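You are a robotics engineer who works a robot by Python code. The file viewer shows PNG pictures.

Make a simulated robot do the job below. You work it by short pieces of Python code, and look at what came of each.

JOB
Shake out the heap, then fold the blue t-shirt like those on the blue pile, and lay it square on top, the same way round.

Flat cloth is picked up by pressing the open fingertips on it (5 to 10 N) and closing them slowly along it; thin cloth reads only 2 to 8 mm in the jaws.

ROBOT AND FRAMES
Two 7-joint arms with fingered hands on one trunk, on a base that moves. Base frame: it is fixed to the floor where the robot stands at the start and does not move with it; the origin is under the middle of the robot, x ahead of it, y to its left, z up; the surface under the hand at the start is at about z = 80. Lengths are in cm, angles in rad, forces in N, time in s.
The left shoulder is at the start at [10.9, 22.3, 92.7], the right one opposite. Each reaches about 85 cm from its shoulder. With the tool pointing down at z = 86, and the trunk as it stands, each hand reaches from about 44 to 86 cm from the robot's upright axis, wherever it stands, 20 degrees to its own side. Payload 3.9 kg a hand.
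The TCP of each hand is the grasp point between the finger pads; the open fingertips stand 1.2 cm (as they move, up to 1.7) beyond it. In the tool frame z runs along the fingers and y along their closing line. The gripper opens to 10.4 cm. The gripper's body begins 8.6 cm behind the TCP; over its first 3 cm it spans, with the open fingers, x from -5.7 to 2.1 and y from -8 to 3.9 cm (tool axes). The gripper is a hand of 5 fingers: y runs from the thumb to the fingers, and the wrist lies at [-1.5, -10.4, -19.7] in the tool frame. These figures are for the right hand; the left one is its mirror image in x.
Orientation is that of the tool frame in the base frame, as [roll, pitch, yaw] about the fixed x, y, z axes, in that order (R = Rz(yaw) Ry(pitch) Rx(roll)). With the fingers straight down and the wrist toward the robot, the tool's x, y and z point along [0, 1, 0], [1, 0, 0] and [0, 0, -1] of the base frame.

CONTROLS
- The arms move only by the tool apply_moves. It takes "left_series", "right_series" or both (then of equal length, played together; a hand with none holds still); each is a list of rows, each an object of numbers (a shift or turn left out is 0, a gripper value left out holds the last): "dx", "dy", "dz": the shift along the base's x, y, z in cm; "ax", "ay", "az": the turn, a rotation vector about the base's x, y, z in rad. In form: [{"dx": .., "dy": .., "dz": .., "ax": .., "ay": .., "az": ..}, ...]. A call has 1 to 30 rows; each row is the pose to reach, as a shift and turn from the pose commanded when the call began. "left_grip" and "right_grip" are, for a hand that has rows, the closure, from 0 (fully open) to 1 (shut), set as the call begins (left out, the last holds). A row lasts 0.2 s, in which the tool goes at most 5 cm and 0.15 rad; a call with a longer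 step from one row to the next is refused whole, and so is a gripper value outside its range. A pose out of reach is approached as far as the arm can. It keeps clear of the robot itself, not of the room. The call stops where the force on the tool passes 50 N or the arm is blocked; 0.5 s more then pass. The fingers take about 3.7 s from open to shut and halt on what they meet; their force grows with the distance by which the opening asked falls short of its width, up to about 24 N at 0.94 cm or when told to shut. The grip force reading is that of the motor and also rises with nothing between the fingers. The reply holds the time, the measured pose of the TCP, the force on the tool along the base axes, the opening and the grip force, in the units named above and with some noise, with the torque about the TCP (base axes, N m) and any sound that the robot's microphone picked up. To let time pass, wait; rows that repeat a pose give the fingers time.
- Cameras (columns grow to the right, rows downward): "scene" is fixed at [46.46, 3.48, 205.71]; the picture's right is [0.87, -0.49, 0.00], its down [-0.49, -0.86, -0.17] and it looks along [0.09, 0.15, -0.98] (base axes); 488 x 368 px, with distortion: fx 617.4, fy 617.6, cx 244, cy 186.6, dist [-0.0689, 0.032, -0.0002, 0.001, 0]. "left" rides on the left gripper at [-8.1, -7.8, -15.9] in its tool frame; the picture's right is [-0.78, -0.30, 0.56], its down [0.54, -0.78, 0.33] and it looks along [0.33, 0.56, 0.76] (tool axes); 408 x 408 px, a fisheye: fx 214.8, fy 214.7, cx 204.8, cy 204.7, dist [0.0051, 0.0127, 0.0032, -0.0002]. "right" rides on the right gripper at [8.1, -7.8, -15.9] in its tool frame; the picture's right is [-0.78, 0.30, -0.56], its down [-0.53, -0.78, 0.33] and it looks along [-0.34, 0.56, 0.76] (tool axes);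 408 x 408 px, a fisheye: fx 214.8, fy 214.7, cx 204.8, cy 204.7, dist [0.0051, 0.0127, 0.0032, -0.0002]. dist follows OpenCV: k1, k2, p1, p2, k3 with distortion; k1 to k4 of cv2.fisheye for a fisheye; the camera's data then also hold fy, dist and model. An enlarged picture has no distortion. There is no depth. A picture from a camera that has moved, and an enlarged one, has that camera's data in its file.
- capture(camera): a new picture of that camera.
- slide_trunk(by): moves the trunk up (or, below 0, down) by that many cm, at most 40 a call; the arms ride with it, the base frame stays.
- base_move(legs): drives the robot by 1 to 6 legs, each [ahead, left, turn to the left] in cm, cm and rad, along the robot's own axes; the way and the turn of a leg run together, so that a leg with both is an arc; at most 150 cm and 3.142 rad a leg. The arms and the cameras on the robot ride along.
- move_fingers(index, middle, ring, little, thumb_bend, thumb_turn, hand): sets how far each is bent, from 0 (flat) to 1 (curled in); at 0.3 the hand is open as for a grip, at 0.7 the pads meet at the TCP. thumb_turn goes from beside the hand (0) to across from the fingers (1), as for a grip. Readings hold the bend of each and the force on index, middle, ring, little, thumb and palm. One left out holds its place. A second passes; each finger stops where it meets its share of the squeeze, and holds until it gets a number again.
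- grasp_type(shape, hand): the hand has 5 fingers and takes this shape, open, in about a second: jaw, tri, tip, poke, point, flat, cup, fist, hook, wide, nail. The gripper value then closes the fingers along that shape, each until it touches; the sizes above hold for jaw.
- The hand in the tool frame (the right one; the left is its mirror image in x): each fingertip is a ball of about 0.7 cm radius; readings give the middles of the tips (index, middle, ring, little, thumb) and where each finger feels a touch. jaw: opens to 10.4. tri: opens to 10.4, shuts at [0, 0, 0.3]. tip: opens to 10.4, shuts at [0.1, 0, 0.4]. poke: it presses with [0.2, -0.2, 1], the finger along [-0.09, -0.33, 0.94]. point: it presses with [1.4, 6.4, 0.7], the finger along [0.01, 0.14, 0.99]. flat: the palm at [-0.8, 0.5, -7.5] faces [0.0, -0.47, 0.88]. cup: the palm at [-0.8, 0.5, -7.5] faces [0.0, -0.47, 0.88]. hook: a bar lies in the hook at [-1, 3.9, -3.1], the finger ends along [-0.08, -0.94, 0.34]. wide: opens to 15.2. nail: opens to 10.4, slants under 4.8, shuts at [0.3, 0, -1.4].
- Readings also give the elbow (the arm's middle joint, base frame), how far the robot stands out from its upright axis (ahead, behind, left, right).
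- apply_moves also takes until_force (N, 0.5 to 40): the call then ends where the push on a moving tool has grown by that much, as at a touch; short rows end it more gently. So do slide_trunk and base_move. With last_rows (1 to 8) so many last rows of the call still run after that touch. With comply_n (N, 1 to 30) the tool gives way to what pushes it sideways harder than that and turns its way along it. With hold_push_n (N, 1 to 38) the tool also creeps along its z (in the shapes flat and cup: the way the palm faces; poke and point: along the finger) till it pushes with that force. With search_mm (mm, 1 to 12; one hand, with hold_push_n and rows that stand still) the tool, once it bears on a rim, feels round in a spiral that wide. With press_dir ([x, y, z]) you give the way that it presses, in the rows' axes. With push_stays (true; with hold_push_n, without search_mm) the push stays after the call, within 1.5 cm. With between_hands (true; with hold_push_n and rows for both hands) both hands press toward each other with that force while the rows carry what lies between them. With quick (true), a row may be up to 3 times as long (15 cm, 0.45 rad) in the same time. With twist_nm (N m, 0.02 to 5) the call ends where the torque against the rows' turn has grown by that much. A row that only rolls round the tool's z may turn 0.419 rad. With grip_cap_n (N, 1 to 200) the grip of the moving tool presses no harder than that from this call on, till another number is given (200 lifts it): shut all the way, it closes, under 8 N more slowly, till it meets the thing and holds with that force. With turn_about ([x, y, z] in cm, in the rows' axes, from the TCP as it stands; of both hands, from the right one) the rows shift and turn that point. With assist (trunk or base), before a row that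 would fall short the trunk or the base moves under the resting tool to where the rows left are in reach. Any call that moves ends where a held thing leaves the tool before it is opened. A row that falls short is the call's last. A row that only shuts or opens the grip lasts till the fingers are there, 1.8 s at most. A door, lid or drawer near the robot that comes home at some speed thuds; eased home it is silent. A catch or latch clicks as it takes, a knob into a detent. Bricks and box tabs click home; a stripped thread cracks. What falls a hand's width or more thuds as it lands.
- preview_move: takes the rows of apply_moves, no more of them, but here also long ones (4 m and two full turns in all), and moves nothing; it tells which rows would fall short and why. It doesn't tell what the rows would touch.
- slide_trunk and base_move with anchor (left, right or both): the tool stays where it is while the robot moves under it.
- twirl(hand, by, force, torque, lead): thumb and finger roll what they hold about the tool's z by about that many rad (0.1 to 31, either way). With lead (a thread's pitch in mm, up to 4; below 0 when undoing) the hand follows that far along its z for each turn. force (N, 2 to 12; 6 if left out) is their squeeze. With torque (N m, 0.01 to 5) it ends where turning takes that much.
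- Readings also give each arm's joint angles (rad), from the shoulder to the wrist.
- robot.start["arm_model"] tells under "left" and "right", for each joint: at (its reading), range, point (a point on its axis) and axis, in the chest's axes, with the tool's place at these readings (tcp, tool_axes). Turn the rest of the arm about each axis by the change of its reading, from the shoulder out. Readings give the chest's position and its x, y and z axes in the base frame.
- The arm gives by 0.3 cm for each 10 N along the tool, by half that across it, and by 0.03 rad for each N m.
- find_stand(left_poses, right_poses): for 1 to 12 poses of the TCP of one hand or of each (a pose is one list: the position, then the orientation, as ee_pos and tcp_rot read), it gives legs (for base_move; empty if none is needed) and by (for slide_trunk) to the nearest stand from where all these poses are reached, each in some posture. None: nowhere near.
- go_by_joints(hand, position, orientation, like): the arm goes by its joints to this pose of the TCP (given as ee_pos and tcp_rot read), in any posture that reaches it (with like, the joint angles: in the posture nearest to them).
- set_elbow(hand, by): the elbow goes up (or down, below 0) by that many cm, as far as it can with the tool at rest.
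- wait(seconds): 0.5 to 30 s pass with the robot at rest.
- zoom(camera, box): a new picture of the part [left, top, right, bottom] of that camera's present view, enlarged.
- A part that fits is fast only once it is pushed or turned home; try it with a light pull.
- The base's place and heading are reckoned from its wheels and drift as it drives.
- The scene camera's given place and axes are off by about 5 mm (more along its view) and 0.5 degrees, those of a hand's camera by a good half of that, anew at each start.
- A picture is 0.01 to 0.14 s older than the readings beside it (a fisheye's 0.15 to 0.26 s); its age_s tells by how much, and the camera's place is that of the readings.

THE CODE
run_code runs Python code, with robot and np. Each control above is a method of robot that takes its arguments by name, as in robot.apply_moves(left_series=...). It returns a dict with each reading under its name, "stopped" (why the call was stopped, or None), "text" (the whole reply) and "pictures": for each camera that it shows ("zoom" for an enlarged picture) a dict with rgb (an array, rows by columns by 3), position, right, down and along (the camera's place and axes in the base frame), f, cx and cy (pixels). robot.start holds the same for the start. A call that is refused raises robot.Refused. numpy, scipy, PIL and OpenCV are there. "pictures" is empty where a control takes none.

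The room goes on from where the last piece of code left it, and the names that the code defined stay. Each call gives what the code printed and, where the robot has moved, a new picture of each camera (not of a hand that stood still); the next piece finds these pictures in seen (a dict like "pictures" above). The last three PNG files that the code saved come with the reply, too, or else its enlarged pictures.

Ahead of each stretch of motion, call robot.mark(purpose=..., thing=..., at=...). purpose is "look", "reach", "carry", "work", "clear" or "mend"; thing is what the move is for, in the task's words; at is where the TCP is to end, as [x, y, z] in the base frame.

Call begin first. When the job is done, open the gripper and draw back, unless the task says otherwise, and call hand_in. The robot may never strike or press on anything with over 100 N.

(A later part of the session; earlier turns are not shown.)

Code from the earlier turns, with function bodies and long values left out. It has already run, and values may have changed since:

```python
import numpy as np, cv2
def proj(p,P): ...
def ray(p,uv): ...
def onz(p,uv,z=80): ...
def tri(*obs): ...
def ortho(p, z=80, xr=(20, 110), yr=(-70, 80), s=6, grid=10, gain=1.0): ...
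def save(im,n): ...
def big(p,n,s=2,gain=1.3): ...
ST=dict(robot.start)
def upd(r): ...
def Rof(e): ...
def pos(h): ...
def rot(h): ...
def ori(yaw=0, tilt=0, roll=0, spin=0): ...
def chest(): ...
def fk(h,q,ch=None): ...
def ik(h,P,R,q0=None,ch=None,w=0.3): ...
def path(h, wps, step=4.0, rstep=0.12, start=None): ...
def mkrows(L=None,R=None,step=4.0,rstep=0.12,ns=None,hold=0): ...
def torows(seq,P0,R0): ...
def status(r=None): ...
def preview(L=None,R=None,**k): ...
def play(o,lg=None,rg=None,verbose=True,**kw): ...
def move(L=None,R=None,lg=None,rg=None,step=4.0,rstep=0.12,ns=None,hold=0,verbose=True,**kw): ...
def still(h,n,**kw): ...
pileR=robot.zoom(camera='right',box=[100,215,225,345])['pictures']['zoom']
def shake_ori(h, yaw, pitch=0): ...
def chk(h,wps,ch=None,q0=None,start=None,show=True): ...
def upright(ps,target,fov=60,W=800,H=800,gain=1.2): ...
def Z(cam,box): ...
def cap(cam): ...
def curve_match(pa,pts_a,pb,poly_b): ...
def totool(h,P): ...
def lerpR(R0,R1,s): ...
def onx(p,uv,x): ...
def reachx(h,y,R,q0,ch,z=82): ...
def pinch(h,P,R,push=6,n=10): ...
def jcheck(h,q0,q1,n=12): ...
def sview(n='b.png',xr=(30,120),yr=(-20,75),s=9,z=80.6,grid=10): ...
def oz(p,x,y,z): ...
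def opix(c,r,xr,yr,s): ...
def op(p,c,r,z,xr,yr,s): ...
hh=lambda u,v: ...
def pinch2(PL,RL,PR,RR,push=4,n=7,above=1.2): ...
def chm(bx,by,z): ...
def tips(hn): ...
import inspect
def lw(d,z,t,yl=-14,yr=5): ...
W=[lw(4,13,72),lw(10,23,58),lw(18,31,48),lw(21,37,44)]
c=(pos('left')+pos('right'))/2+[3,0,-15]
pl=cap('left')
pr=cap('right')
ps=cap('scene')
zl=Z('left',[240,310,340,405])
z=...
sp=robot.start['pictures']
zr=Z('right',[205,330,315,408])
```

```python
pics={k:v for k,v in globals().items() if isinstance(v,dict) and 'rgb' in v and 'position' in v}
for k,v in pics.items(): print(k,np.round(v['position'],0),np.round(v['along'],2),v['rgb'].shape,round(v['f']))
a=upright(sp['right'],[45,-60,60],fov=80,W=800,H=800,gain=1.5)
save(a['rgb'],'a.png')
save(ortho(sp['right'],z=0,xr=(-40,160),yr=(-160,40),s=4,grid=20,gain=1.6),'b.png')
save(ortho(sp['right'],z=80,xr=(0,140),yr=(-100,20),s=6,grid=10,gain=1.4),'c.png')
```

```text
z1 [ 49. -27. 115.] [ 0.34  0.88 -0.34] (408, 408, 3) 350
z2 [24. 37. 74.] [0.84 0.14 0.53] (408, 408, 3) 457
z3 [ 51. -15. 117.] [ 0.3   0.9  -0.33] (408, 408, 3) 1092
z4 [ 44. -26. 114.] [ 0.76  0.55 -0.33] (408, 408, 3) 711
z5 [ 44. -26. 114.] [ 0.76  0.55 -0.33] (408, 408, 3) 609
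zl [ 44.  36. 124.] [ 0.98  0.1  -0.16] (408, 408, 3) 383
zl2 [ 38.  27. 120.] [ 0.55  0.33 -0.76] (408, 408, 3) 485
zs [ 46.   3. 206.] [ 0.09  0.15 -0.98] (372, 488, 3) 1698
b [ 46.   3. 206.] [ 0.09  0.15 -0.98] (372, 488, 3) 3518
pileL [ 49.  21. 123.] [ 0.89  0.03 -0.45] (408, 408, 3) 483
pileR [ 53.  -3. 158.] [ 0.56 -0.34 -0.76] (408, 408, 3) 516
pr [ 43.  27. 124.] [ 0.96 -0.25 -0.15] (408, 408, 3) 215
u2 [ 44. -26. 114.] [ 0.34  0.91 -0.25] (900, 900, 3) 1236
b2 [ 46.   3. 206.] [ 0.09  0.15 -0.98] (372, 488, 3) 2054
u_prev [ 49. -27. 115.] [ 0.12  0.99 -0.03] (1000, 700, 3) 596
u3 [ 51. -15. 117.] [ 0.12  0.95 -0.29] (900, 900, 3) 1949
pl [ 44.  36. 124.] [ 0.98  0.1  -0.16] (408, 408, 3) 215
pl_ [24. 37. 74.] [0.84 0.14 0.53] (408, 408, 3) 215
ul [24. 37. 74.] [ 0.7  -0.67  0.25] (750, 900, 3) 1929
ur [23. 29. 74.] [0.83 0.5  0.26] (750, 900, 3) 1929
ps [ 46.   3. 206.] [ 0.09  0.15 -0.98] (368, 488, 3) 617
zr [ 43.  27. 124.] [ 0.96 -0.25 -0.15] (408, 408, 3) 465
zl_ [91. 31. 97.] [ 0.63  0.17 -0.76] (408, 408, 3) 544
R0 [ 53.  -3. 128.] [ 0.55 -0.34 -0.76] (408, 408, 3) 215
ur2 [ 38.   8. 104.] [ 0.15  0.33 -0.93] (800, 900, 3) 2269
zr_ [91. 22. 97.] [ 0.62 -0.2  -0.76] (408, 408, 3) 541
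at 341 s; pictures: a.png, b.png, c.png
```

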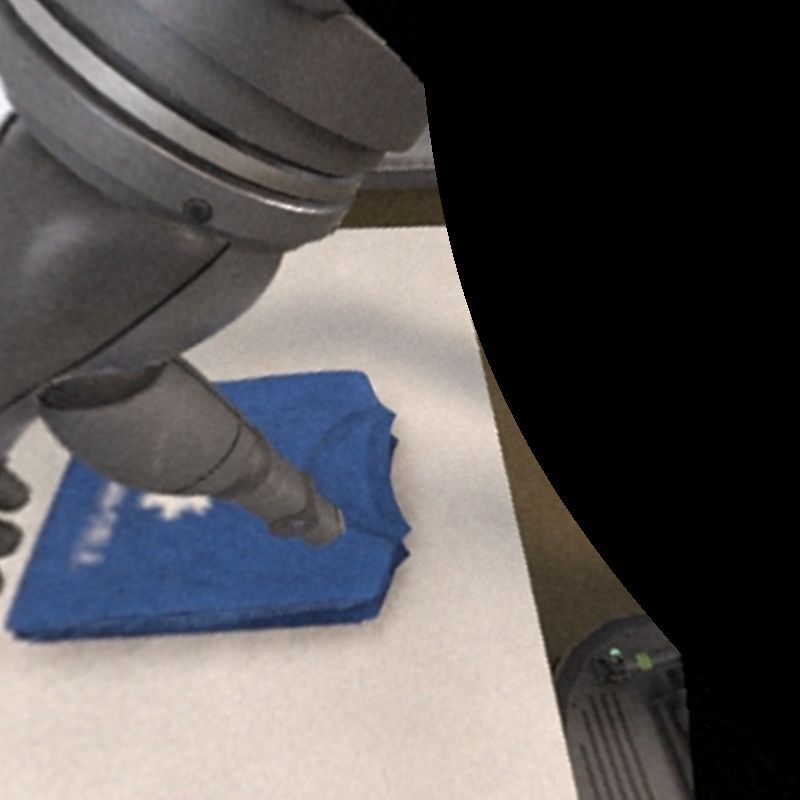

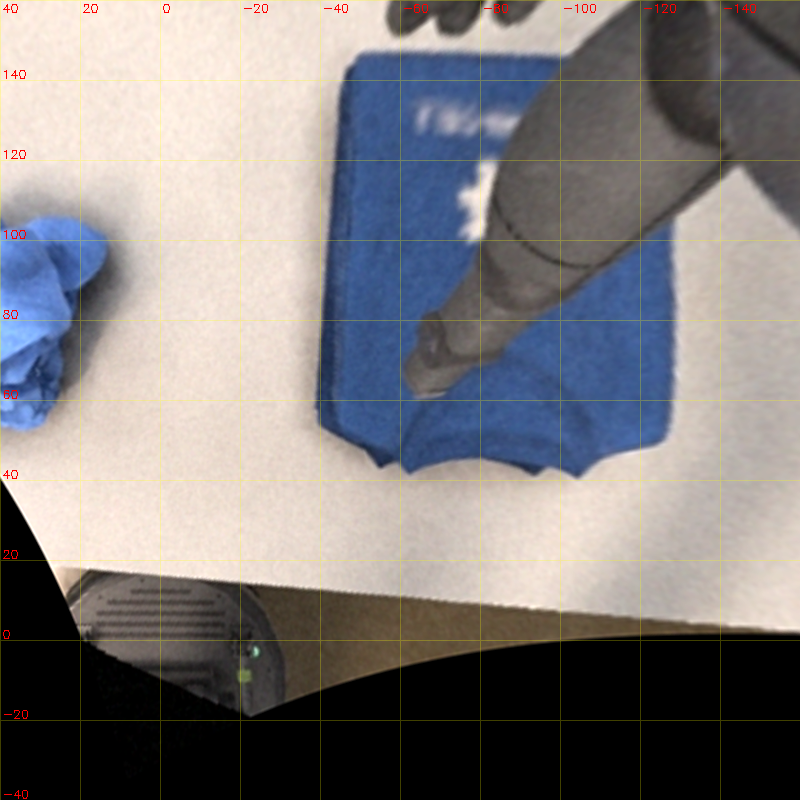

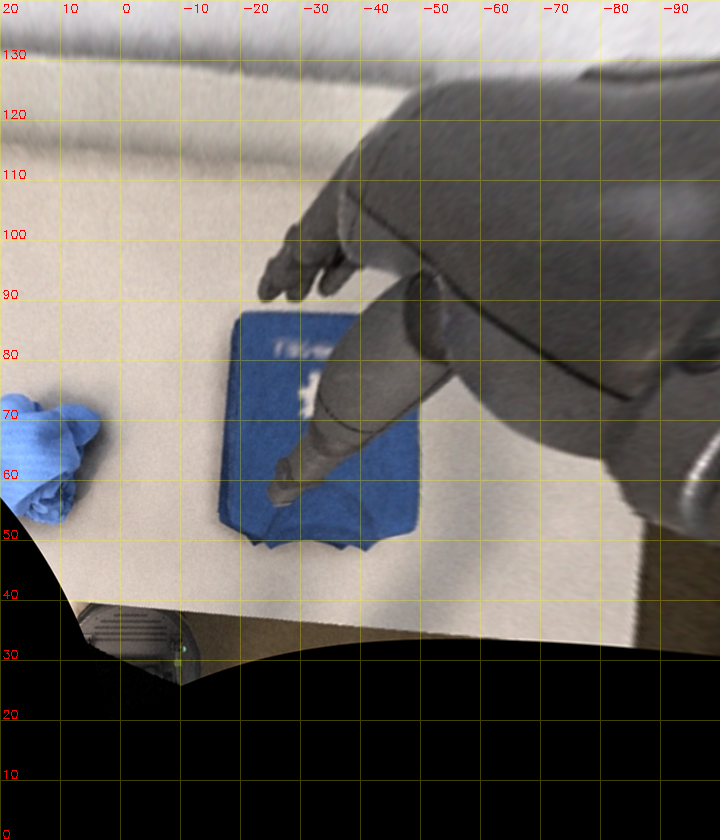

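```python
c0,C0=chest()
a=np.radians(-2.5); u2=np.array([np.cos(a),np.sin(a),0]); v2=np.array([-np.sin(a),np.cos(a),0])
Cend=np.array([55.3,-31.4,86.3]); hw=9.7
def pw(d,z,t,yl=-11.5,yr=7.5,dy=0):
    c=Cend+u2*d+v2*dy; c=np.array([c[0],c[1],z])
    return (c+v2*hw,ori(yl,t)),(c-v2*hw,ori(yr,t))
for bx in (0,3):
    by=-30.5
    sh=np.array([bx+15.25,by-31.33,0]); ch=(c0+sh,C0)
    W=[pw(28.5,113,44),pw(25,109,46),pw(18,103.5,50),pw(9,96,56),pw(3,90,62),pw(0,86.5,65),pw(-5,87,65)]
    print(bx)
    for i,h in enumerate(('left','right')):
        chk(h,[w[i] for w in W],ch=ch,start=(pos(h)+sh,rot(h)))
```

```text
0
left 0 q [ 2.    0.19 -1.5   0.7   0.95 -0.53  0.67] err 0.0 0.0 elbow [ 37.  -4. 112.] wrist [ 64. -17. 120.]
left 1 q [ 1.9   0.37 -1.45  1.1   0.57 -0.63  1.02] err 0.0 0.0 elbow [ 37.   1. 109.] wrist [ 60. -17. 115.]
left 2 q [ 1.71  0.56 -1.38  1.56  0.19 -0.82  1.29] err 0.0 0.0 elbow [ 35.   7. 103.] wrist [ 53. -17. 108.]
left 3 q [ 1.44  0.71 -1.37  1.96 -0.23 -1.01  1.51] err 0.0 0.0 elbow [31. 11. 96.] wrist [ 43. -16.  98.]
left 4 q [ 1.22  0.77 -1.44  2.1  -0.64 -1.12  1.67] err 0.0 0.0 elbow [28. 13. 92.] wrist [ 37. -16.  90.]
left 5 q [ 1.1   0.78 -1.49  2.11 -0.86 -1.17  1.76] err 0.0 0.0 elbow [26. 13. 89.] wrist [ 34. -16.  85.]
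left 6 q [ 1.05  0.82 -1.52  2.27 -0.91 -1.27  1.69] err 0.0 0.0 elbow [24. 14. 89.] wrist [ 29. -16.  86.]
right 0 q [ 1.97  0.29 -1.42  0.85  0.79 -0.63  0.77] err 0.0 0.0 elbow [ 37. -61. 111.] wrist [ 63. -47. 120.]
right 1 q [ 1.86  0.44 -1.39  1.19  0.5  -0.73  1.04] err 0.0 0.0 elbow [ 36. -65. 108.] wrist [ 59. -46. 115.]
right 2 q [ 1.69  0.61 -1.35  1.63  0.18 -0.91  1.29] err 0.0 0.0 elbow [ 34. -70. 103.] wrist [ 51. -46. 108.]
right 3 q [ 1.44  0.74 -1.37  2.01 -0.24 -1.1   1.51] err 0.0 0.0 elbow [ 30. -74.  96.] wrist [ 42. -46.  98.]
right 4 q [ 1.22  0.78 -1.46  2.14 -0.64 -1.22  1.65] err 0.0 0.0 elbow [ 27. -75.  92.] wrist [ 36. -46.  90.]
right 5 q [ 1.11  0.78 -1.53  2.15 -0.85 -1.28  1.73] err 0.0 0.0 elbow [ 26. -75.  89.] wrist [ 33. -45.  85.]
right 6 q [ 1.05  0.8  -1.56  2.3  -0.91 -1.39  1.65] err 0.0 0.0 elbow [ 25. -75.  88.] wrist [ 28. -45.  86.]
3
left 0 q [ 2.01  0.31 -1.51  0.97  0.81 -0.63  0.86] err 0.0 0.0 elbow [ 40.  -0. 112.] wrist [ 64. -17. 120.]
left 1 q [ 1.91  0.45 -1.47  1.28  0.52 -0.72  1.11] err 0.0 0.0 elbow [ 39.   4. 109.] wrist [ 60. -17. 115.]
left 2 q [ 1.74  0.62 -1.43  1.7   0.19 -0.9   1.35] err 0.0 0.0 elbow [ 37.   9. 104.] wrist [ 53. -17. 108.]
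left 3 q [ 1.49  0.75 -1.45  2.07 -0.24 -1.1   1.56] err 0.0 0.0 elbow [33. 12. 98.] wrist [ 43. -16.  98.]
left 4 q [ 1.27  0.8  -1.54  2.2  -0.65 -1.22  1.69] err 0.0 0.0 elbow [31. 14. 93.] wrist [ 37. -16.  90.]
left 5 q [ 1.15  0.8  -1.61  2.2  -0.88 -1.29  1.77] err 0.0 0.0 elbow [29. 14. 90.] wrist [ 34. -16.  85.]
left 6 q [ 1.1   0.83 -1.65  2.35 -0.94 -1.39  1.69] err 0.0 0.0 elbow [27. 14. 90.] wrist [ 29. -16.  86.]
right 0 q [ 1.97  0.39 -1.42  1.07  0.7  -0.73  0.9 ] err 0.0 0.0 elbow [ 39. -64. 111.] wrist [ 63. -47. 120.]
right 1 q [ 1.87  0.51 -1.4   1.36  0.47 -0.81  1.1 ] err 0.0 0.0 elbow [ 38. -67. 108.] wrist [ 59. -46. 115.]
right 2 q [ 1.71  0.67 -1.38  1.76  0.17 -0.98  1.34] err 0.0 0.0 elbow [ 36. -72. 103.] wrist [ 51. -46. 108.]
right 3 q [ 1.47  0.78 -1.43  2.12 -0.24 -1.19  1.54] err 0.0 0.0 elbow [ 33. -75.  97.] wrist [ 42. -46.  98.]
right 4 q [ 1.25  0.8  -1.55  2.24 -0.65 -1.32  1.66] err 0.0 0.0 elbow [ 30. -75.  92.] wrist [ 36. -46.  90.]
right 5 q [ 1.14  0.8  -1.63  2.23 -0.88 -1.38  1.73] err 0.0 0.0 elbow [ 29. -75.  90.] wrist [ 33. -45.  85.]
right 6 q [ 1.08  0.81 -1.67  2.37 -0.96 -1.49  1.64] err 0.0 0.0 elbow [ 28. -75.  89.] wrist [ 28. -45.  86.]
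at 341 s; pictures: none, as the robot has not moved
```

```python
r=upd(robot.base_move(legs=[[16.0,-61.8,0.0]])); status(r); print(r['stopped'])
pl=cap('left'); pr=cap('right'); ps=cap('scene')
save(np.hstack([ortho(pl,z=84.5,xr=(60,110),yr=(-60,-5),s=11,gain=1.3),ortho(pr,z=84.5,xr=(60,110),yr=(-60,-5),s=11,gain=1.3)]),'a.png')
```

```text
left [77.63, -21.84, 118.43] [2.377, 0.003, 1.322] F [0.5, -0.8, -1.3] w 0.0 gf 24.1 ff [0.1, 0.0, 0.0, 0.0, 0.1, 0.1] q [ 2.11  0.39 -1.48  1.11  0.93 -0.72  0.79] el [35.4, 3.0, 115.0]
right [75.77, -41.16, 118.42] [2.37, -0.003, 1.654] F [-0.3, 0.6, -1.0] w 0.23 gf 24.1 ff [0.0, 0.1, 0.0, 0.0, 0.0, 0.0] q [ 2.07  0.44 -1.4   1.25  0.71 -0.93  0.96] el [34.7, -64.6, 113.9]
t 344.6 base [-0.29, -29.87, -0.008] chest [2.57, -29.69, 104.71] trunk [-16.6, 22.5]
None
at 345 s; pictures: scene, right, left, a.png
```

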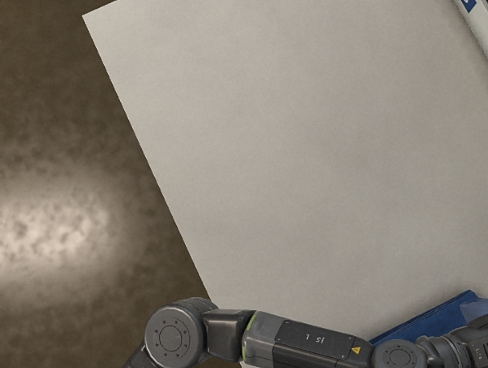

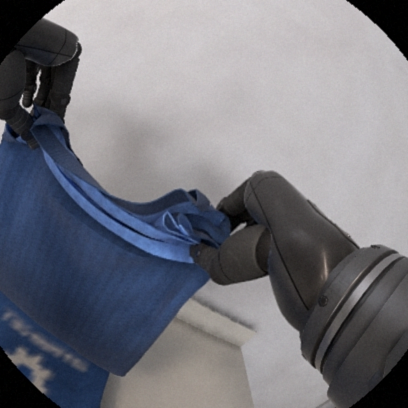

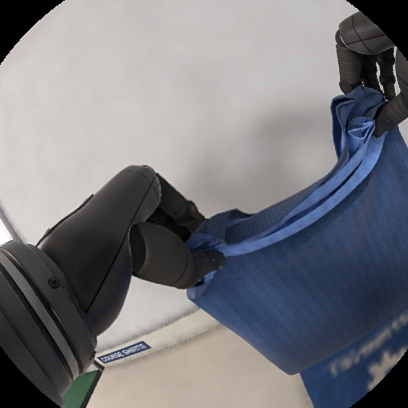

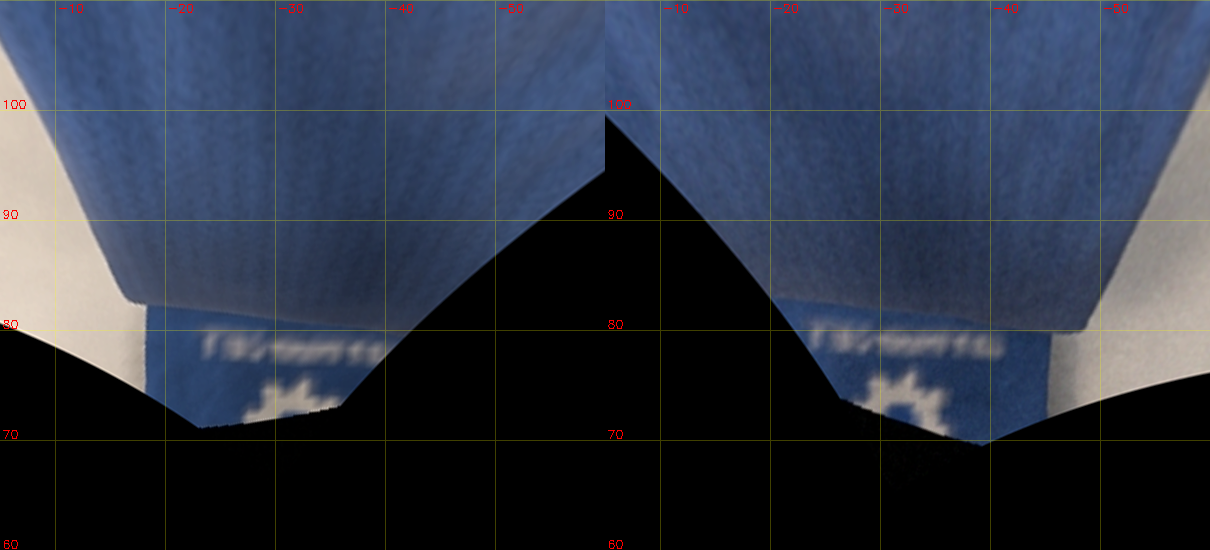

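```python
Cend=np.array([55.0,-30.9,86.3])
W=[pw(27.5,116,44),pw(29,112.6,44),pw(25.5,110.5,46),pw(17,105,50),pw(9.5,98.5,54)]
for i,h in enumerate(('left','right')): chk(h,[w[i] for w in W])
r=move(L=[w[0] for w in W],R=[w[1] for w in W],ns=[5,4,4,7,7])
pl=cap('left'); pr=cap('right'); ps=cap('scene')
save(np.hstack([ortho(pl,z=84.5,xr=(45,100),yr=(-60,-5),s=11,gain=1.5),ortho(pr,z=84.5,xr=(45,100),yr=(-60,-5),s=11,gain=1.5)]),'a.png')
zs=Z('scene',[368,268,488,368]); big(zs,'b.png',2,1.4)
```

```text
left 0 q [ 2.05  0.22 -1.49  0.78  0.96 -0.6   0.69] err 0.0 0.0 elbow [ 37.  -2. 114.] wrist [ 62. -17. 123.]
left 1 q [ 1.99  0.2  -1.5   0.73  0.92 -0.54  0.71] err 0.0 0.0 elbow [ 38.  -3. 112.] wrist [ 64. -17. 120.]
left 2 q [ 1.93  0.36 -1.47  1.09  0.61 -0.64  1.  ] err 0.0 0.0 elbow [ 37.   2. 110.] wrist [ 60. -17. 117.]
left 3 q [ 1.76  0.59 -1.4   1.63  0.23 -0.88  1.3 ] err 0.0 0.0 elbow [ 35.   9. 105.] wrist [ 51. -16. 110.]
left 4 q [ 1.56  0.71 -1.41  1.97 -0.09 -1.05  1.48] err 0.0 0.0 elbow [32. 12. 99.] wrist [ 44. -16. 102.]
right 0 q [ 2.01  0.31 -1.4   0.89  0.83 -0.69  0.74] err 0.0 0.0 elbow [ 37. -60. 113.] wrist [ 61. -46. 123.]
right 1 q [ 1.96  0.3  -1.41  0.85  0.78 -0.62  0.77] err 0.0 0.0 elbow [ 37. -60. 111.] wrist [ 63. -46. 120.]
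right 2 q [ 1.89  0.43 -1.39  1.17  0.55 -0.72  0.99] err 0.0 0.0 elbow [ 36. -64. 109.] wrist [ 59. -46. 117.]
right 3 q [ 1.72  0.64 -1.34  1.69  0.22 -0.94  1.27] err 0.0 0.0 elbow [ 33. -70. 103.] wrist [ 50. -46. 110.]
right 4 q [ 1.52  0.75 -1.36  2.02 -0.1  -1.11  1.45] err 0.0 0.0 elbow [ 31. -73.  98.] wrist [ 42. -45. 102.]
left [65.0, -21.76, 98.51] [2.201, -0.005, 1.372] F [0.9, -1.5, -1.2] w 0.0 gf 23.6 ff [0.0, 0.1, 0.0, 0.0, 0.0, 0.1] q [ 1.6   0.71 -1.45  1.98 -0.09 -1.06  1.5 ] el [32.3, 12.2, 100.2]
right [64.15, -41.18, 98.4] [2.204, 0.0, 1.7] F [0.2, 0.6, -0.6] w 0.23 gf 24.8 ff [0.0, 0.0, 0.0, 0.1, 0.0, 0.0] q [ 1.55  0.76 -1.4   2.02 -0.09 -1.11  1.47] el [30.6, -73.4, 99.2]
t 352.0 base [-0.29, -29.89, -0.008] chest [2.51, -29.81, 104.64] trunk [-16.6, 22.5]
at 353 s; pictures: scene, right, left, a.png, b.png
```

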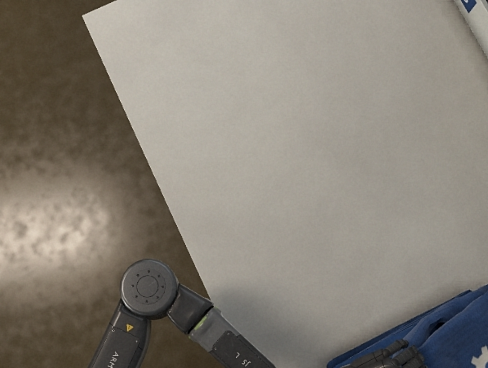

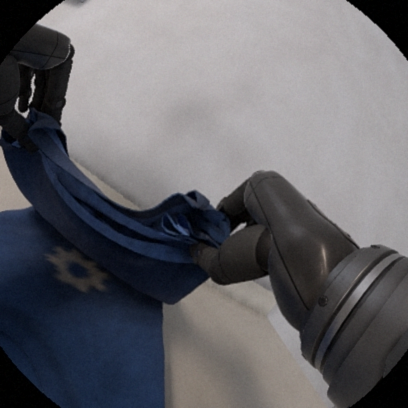

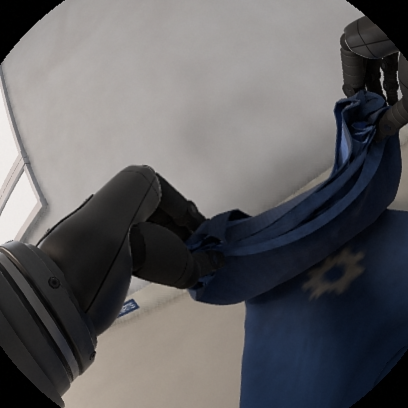

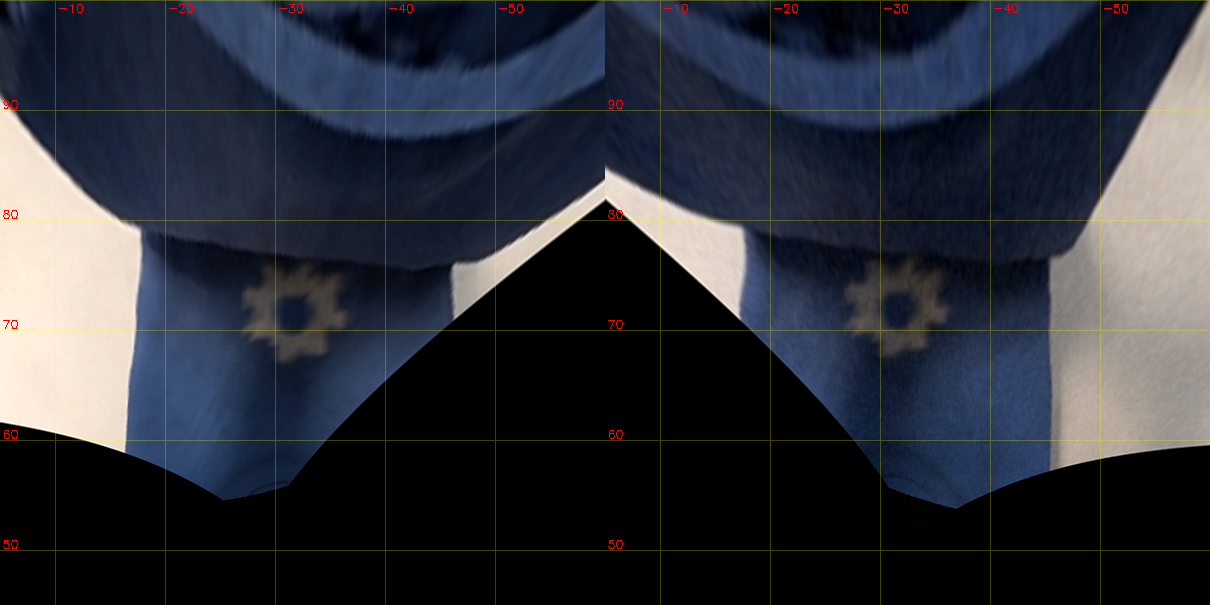

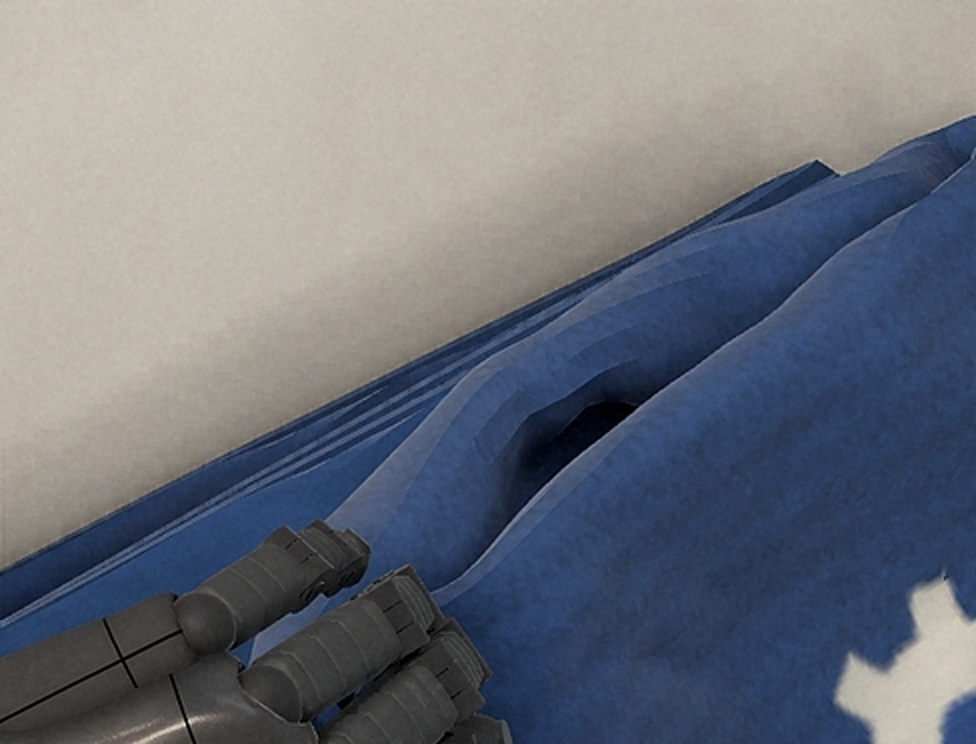

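```python
save(np.hstack([ortho(zs,z=85,xr=(60,95),yr=(-35,-10),s=22,grid=5,gain=1.4),ortho(sp['scene'],z=85,xr=(60,95),yr=(-35,-10),s=22,grid=5,gain=1.4)]),'b.png')
c=np.array([78,-32,85])
save(np.vstack([upright(pl,c,fov=55,W=1100,H=550,gain=2.3)['rgb'],upright(pr,c,fov=55,W=1100,H=550,gain=2.3)['rgb']]),'a.png')
```

```text
at 353 s; pictures: b.png, a.png
```

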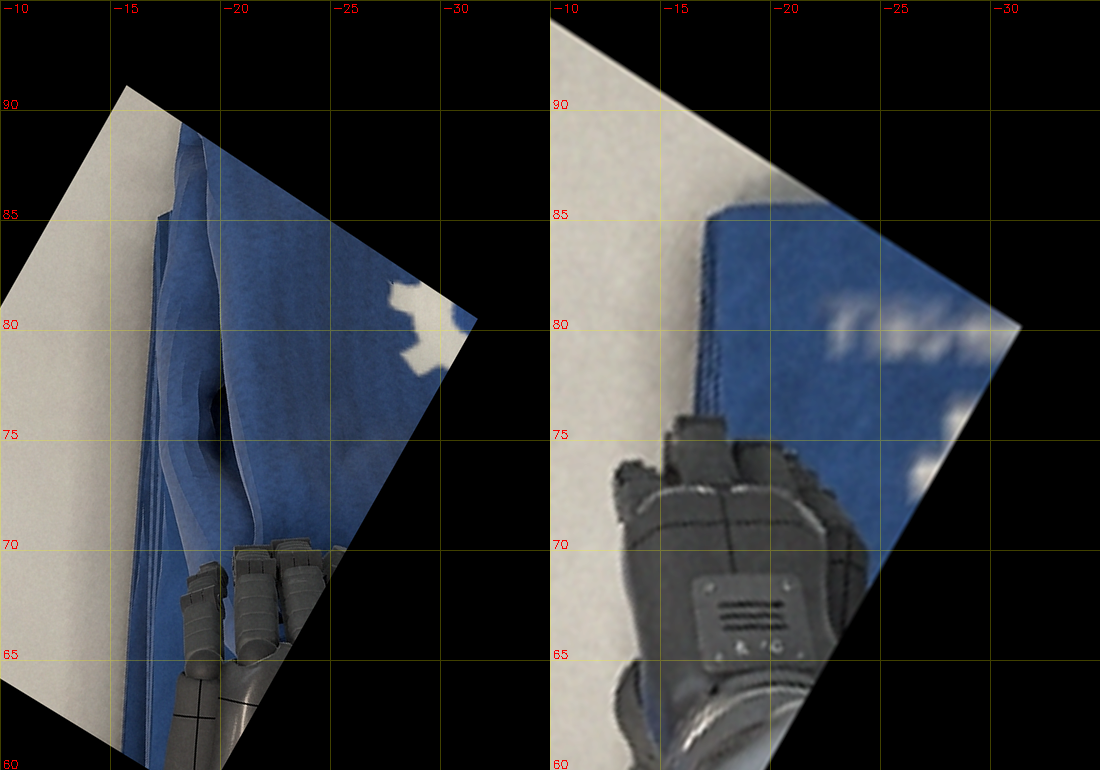

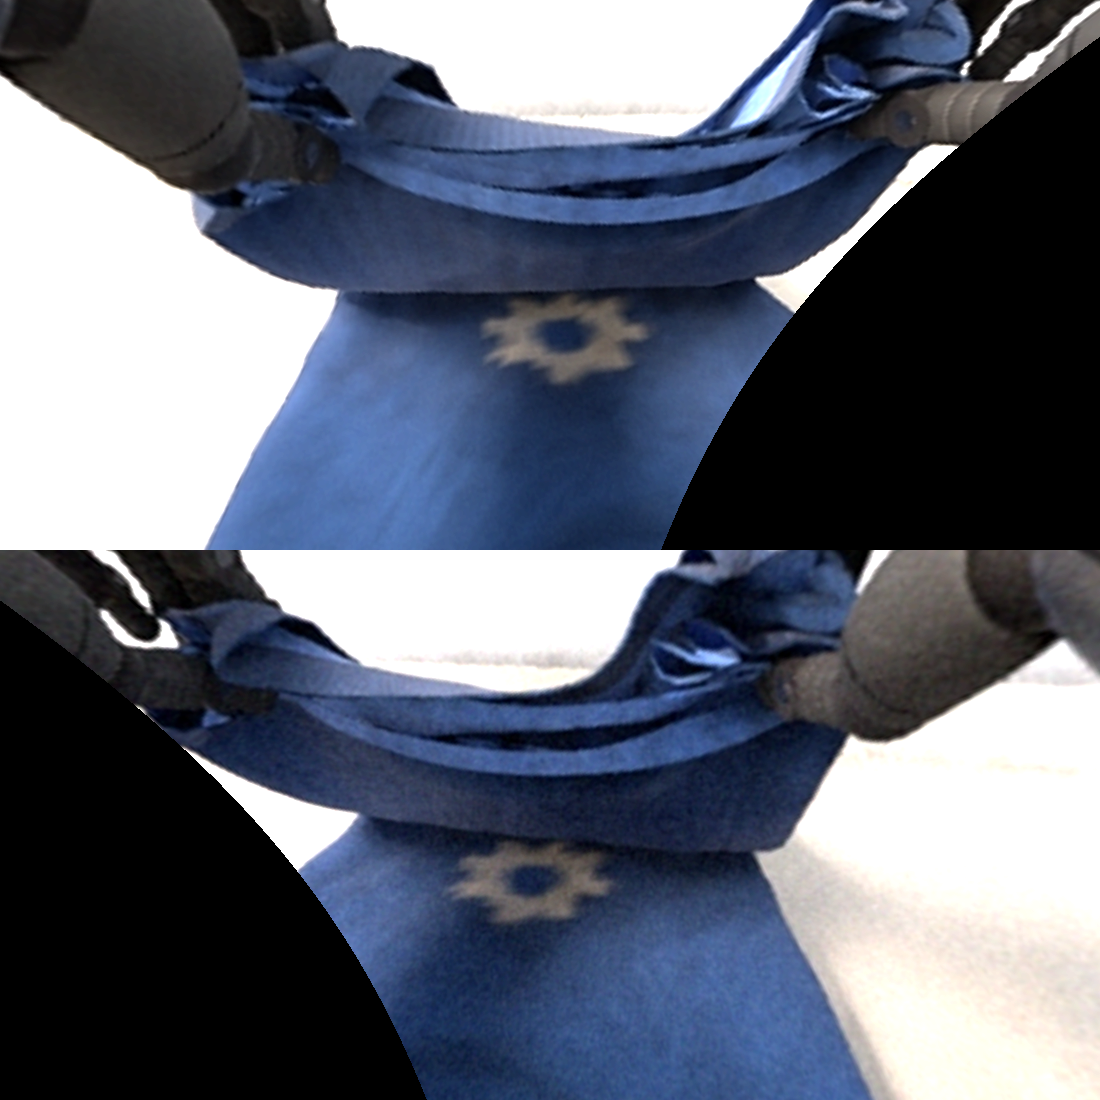

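```python
W=[pw(4.5,93,55,dy=0.2),pw(1.5,88.8,56,dy=0.3)]
r=move(L=[w[0] for w in W],R=[w[1] for w in W],ns=[6,5])
pl=cap('left'); pr=cap('right'); ps=cap('scene')
zs=Z('scene',[308,233,488,368])
save(np.hstack([ortho(zs,z=85,xr=(50,95),yr=(-35,-10),s=20,grid=5,gain=1.4),ortho(sp['scene'],z=85,xr=(50,95),yr=(-35,-10),s=20,grid=5,gain=1.4)]),'b.png')
c=np.array([58,-31,85])
save(np.vstack([upright(pl,c,fov=60,W=1200,H=550,gain=2.)['rgb'],upright(pr,c,fov=60,W=1200,H=550,gain=2.)['rgb']]),'a.png')
```

```text
left [56.88, -21.0, 88.85] [2.168, 0.006, 1.372] F [1.3, -1.3, -0.5] w 0.0 gf 24.2 ff [0.0, 0.0, 0.0, 0.0, 0.0, 0.0] q [ 1.32  0.8  -1.56  2.19 -0.49 -1.22  1.66] el [28.6, 14.3, 94.1]
right [56.02, -40.25, 88.87] [2.159, 0.0, 1.707] F [0.2, 0.3, -0.1] w 0.23 gf 23.9 ff [0.1, 0.1, 0.0, 0.0, 0.0, 0.1] q [ 1.26  0.8  -1.5   2.22 -0.51 -1.27  1.61] el [27.4, -74.3, 92.8]
t 355.6 base [-0.29, -29.89, -0.008] chest [2.38, -29.81, 104.8] trunk [-16.6, 22.5]
at 358 s; pictures: scene, right, left, b.png, a.png
```

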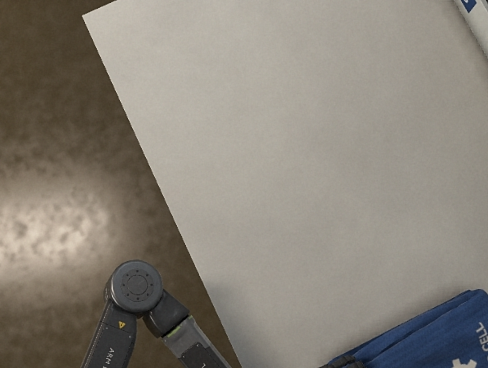

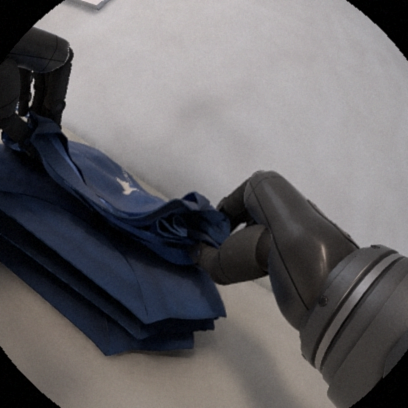

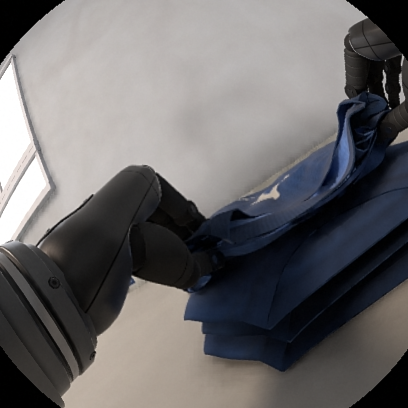

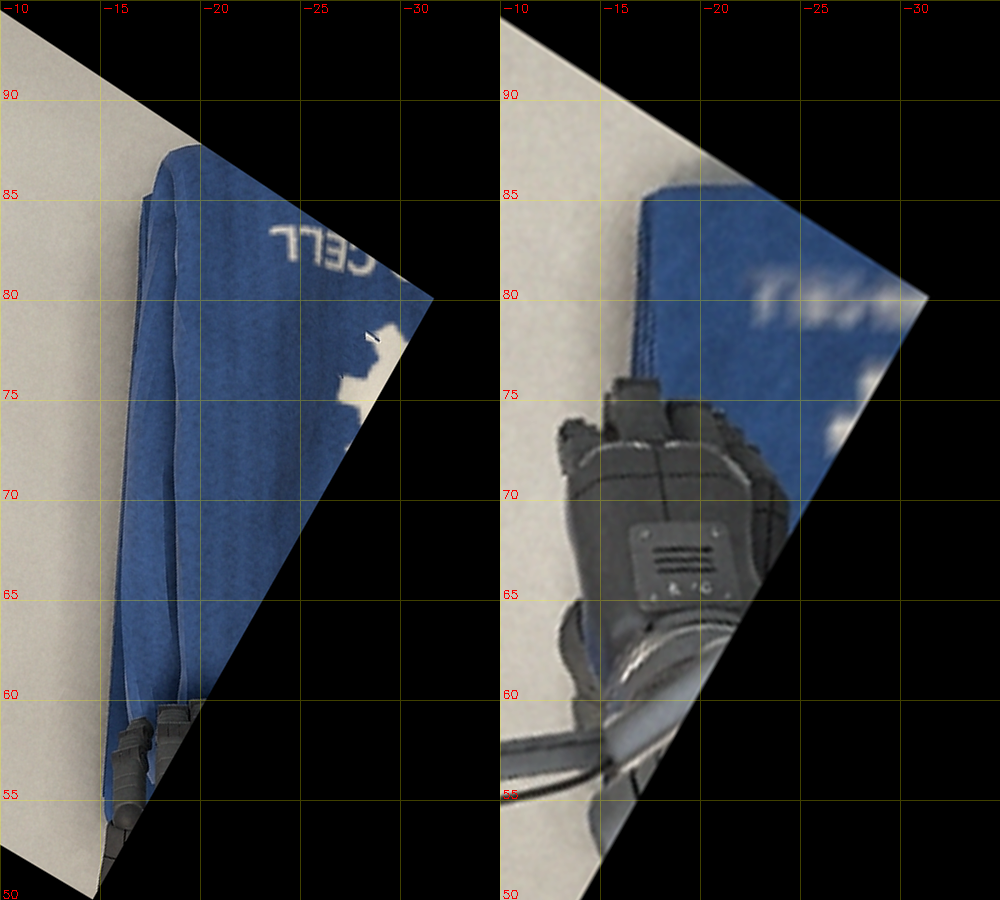

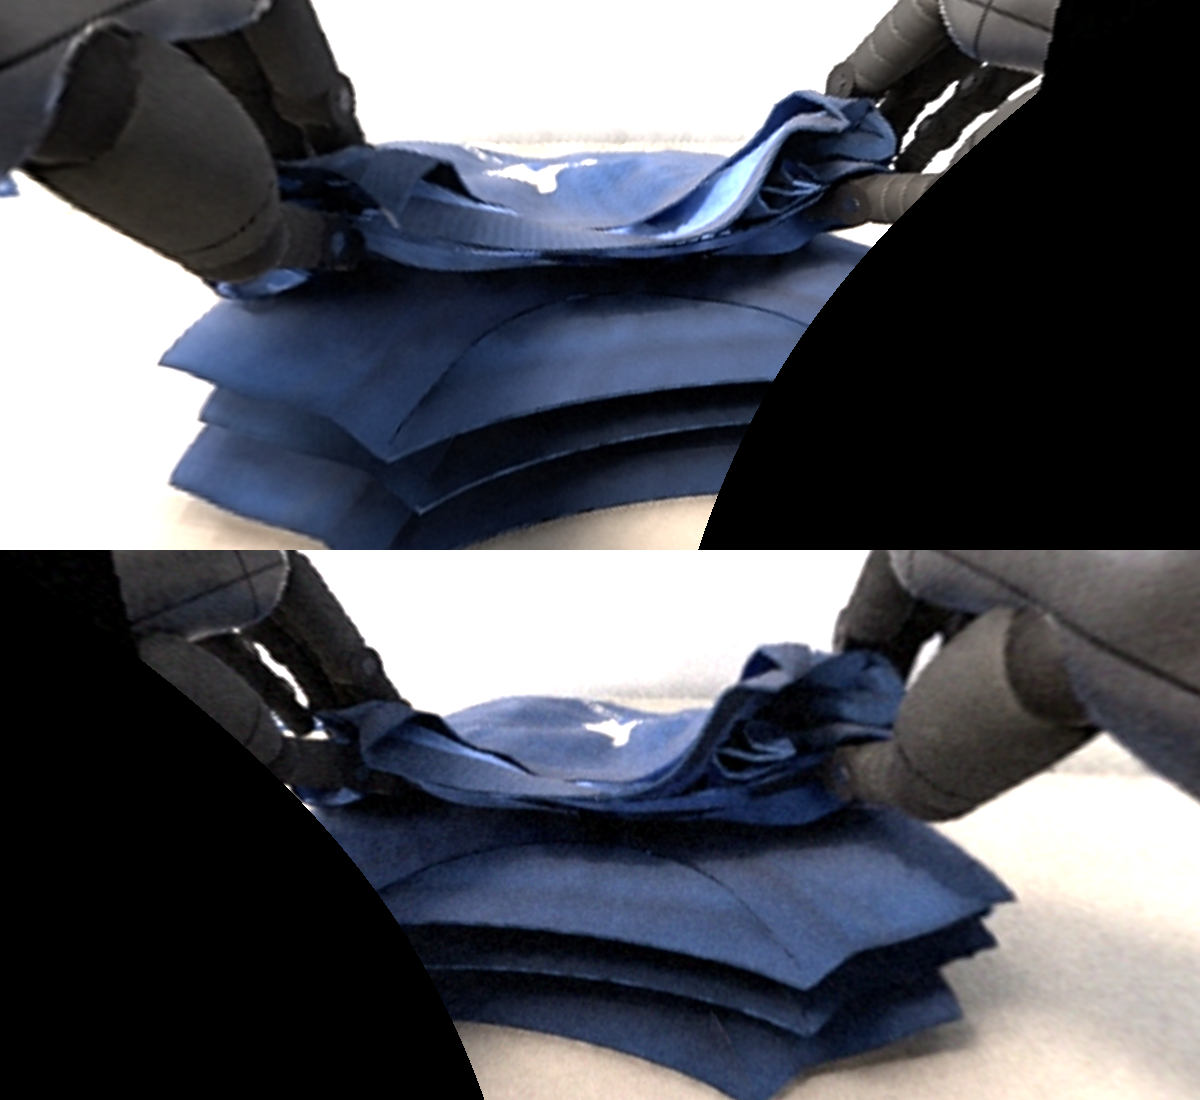

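```python
ul=upright(pl,c,fov=60,W=1200,H=550); ur=upright(pr,c,fov=60,W=1200,H=550)
print('packet L tip',tri((ul,(397,226)),(ur,(362,762-550))))
print('packet R tip',tri((ul,(843,132)),(ur,(783,682-550))))
print('pile front neck low',tri((ul,(620,293)),(ur,(600,842-550))))
for z in (83,83.5,84,84.5):
    print(z,'L neck',onz(ul,(388,462),z),'L sh',onz(ul,(160,365),z),'R neck',onz(ur,(808,990-550),z),'R sh',onz(ur,(1016,900-550),z))
save(np.hstack([ortho(pl,z=84,xr=(42,70),yr=(-50,-12),s=16,grid=5,gain=2),ortho(pr,z=84,xr=(42,70),yr=(-50,-12),s=16,grid=5,gain=2)]),'a.png')
print(tips('left'),tips('right'))
```

```text
packet L tip (array([ 52.38, -23.52,  88.66]), [0.09, 0.09])
packet R tip (array([ 51.27, -37.13,  91.26]), [0.0, 0.0])
pile front neck low (array([ 56.08, -31.34,  84.8 ]), [0.04, 0.04])
83 L neck [[ 49.74 -22.93  83.  ]] L sh [[ 57.74 -14.03  83.  ]] R neck [[ 49.72 -38.39  83.  ]] R sh [[ 57.25 -47.86  83.  ]]
83.5 L neck [[ 49.05 -23.08  83.5 ]] L sh [[ 56.57 -14.71  83.5 ]] R neck [[ 48.97 -38.16  83.5 ]] R sh [[ 56.05 -47.06  83.5 ]]
84 L neck [[ 48.36 -23.23  84.  ]] L sh [[ 55.41 -15.4   84.  ]] R neck [[ 48.23 -37.93  84.  ]] R sh [[ 54.85 -46.26  84.  ]]
84.5 L neck [[ 47.67 -23.39  84.5 ]] L sh [[ 54.24 -16.08  84.5 ]] R neck [[ 47.48 -37.71  84.5 ]] R sh [[ 53.65 -45.46  84.5 ]]
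[[ 57.36027042 -21.81002524  88.98152732]
 [ 57.50034221 -19.8099659   88.69737505]
 [ 57.50113902 -18.20818768  88.75742421]
 [ 56.86039107 -16.54345878  89.65309142]
 [ 56.38884585 -21.05278338  87.39350369]] [[ 57.04926619 -40.05846938  89.51878898]
 [ 56.68728309 -41.31929752  89.06681484]
 [ 56.45938487 -42.96548823  89.04194367]
 [ 55.84984808 -44.58323551  89.91576209]
 [ 55.73862544 -40.05641298  88.40132909]]
at 358 s; pictures: a.png
```

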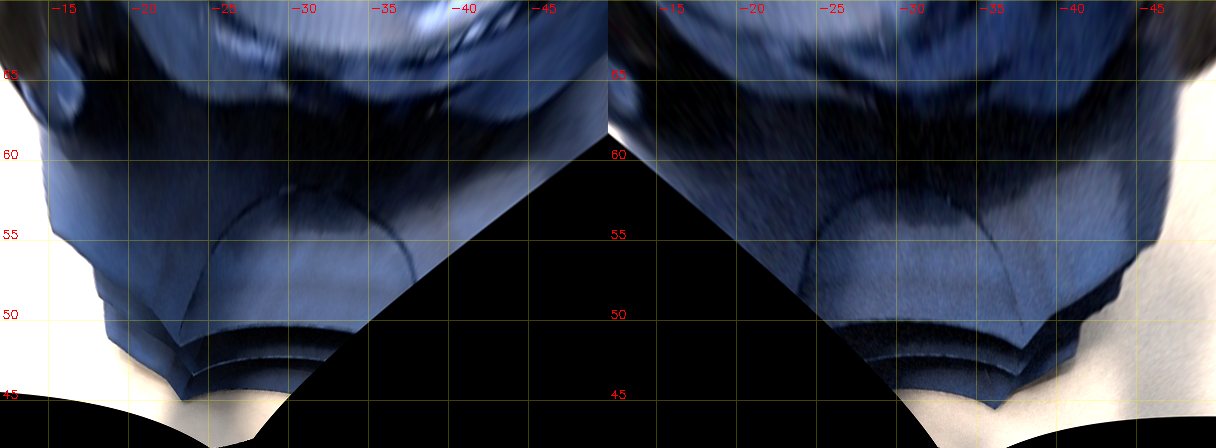

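```python
W=[pw(-0.8,87.6,57,dy=0.1)]
r=move(L=[w[0] for w in W],R=[w[1] for w in W],ns=[5])
pl=cap('left'); pr=cap('right'); ps=cap('scene')
zs=Z('scene',[308,233,488,368])
save(np.hstack([ortho(zs,z=85.7,xr=(50,95),yr=(-35,-10),s=20,grid=5,gain=1.4),ortho(sp['scene'],z=84.7,xr=(50,95),yr=(-35,-10),s=20,grid=5,gain=1.4)]),'b.png')
c=np.array([55,-31,86])
save(np.vstack([upright(pl,c,fov=60,W=1200,H=550,gain=2.)['rgb'],upright(pr,c,fov=60,W=1200,H=550,gain=2.)['rgb']]),'a.png')
print(ST['left_bend'],ST['right_bend']); print(tips('left'),tips('right'))
```

```text
left [54.64, -21.02, 87.87] [2.136, -0.004, 1.364] F [1.4, -1.1, 3.7] w 0.0 gf 24.1 ff [0.0, 0.0, 0.0, 0.0, 2.7, 0.1] q [ 1.28  0.81 -1.6   2.24 -0.6  -1.26  1.68] el [27.9, 14.7, 93.2]
right [53.81, -40.5, 87.61] [2.145, -0.002, 1.699] F [0.7, 0.3, 1.3] w 0.23 gf 24.0 ff [0.0, 0.0, 0.1, 0.1, 0.0, 0.0] q [ 1.22  0.81 -1.54  2.26 -0.6  -1.33  1.63] el [26.6, -74.6, 91.9]
t 363.9 base [-0.29, -29.89, -0.008] chest [2.34, -29.81, 104.71] trunk [-16.6, 22.5]
[0.67, 0.71, 0.72, 0.72, 0.67, 1.0] [0.65, 0.71, 0.71, 0.71, 0.69, 1.0]
[[ 55.10919241 -21.83427043  88.01464489]
 [ 55.31050654 -20.50647547  87.80744169]
 [ 55.28594528 -18.23297673  87.80790327]
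 [ 54.62885782 -16.56605032  88.68750114]
 [ 54.17154609 -21.16089394  86.38891937]] [[ 54.83182527 -40.31919985  88.27346396]
 [ 54.46597647 -41.57536266  87.81171766]
 [ 54.22529678 -43.21956239  87.77735883]
 [ 53.59100512 -44.83564261  88.63652051]
 [ 53.53659432 -40.30239006  87.13830132]]
at 364 s; pictures: scene, right, left, b.png, a.png
```

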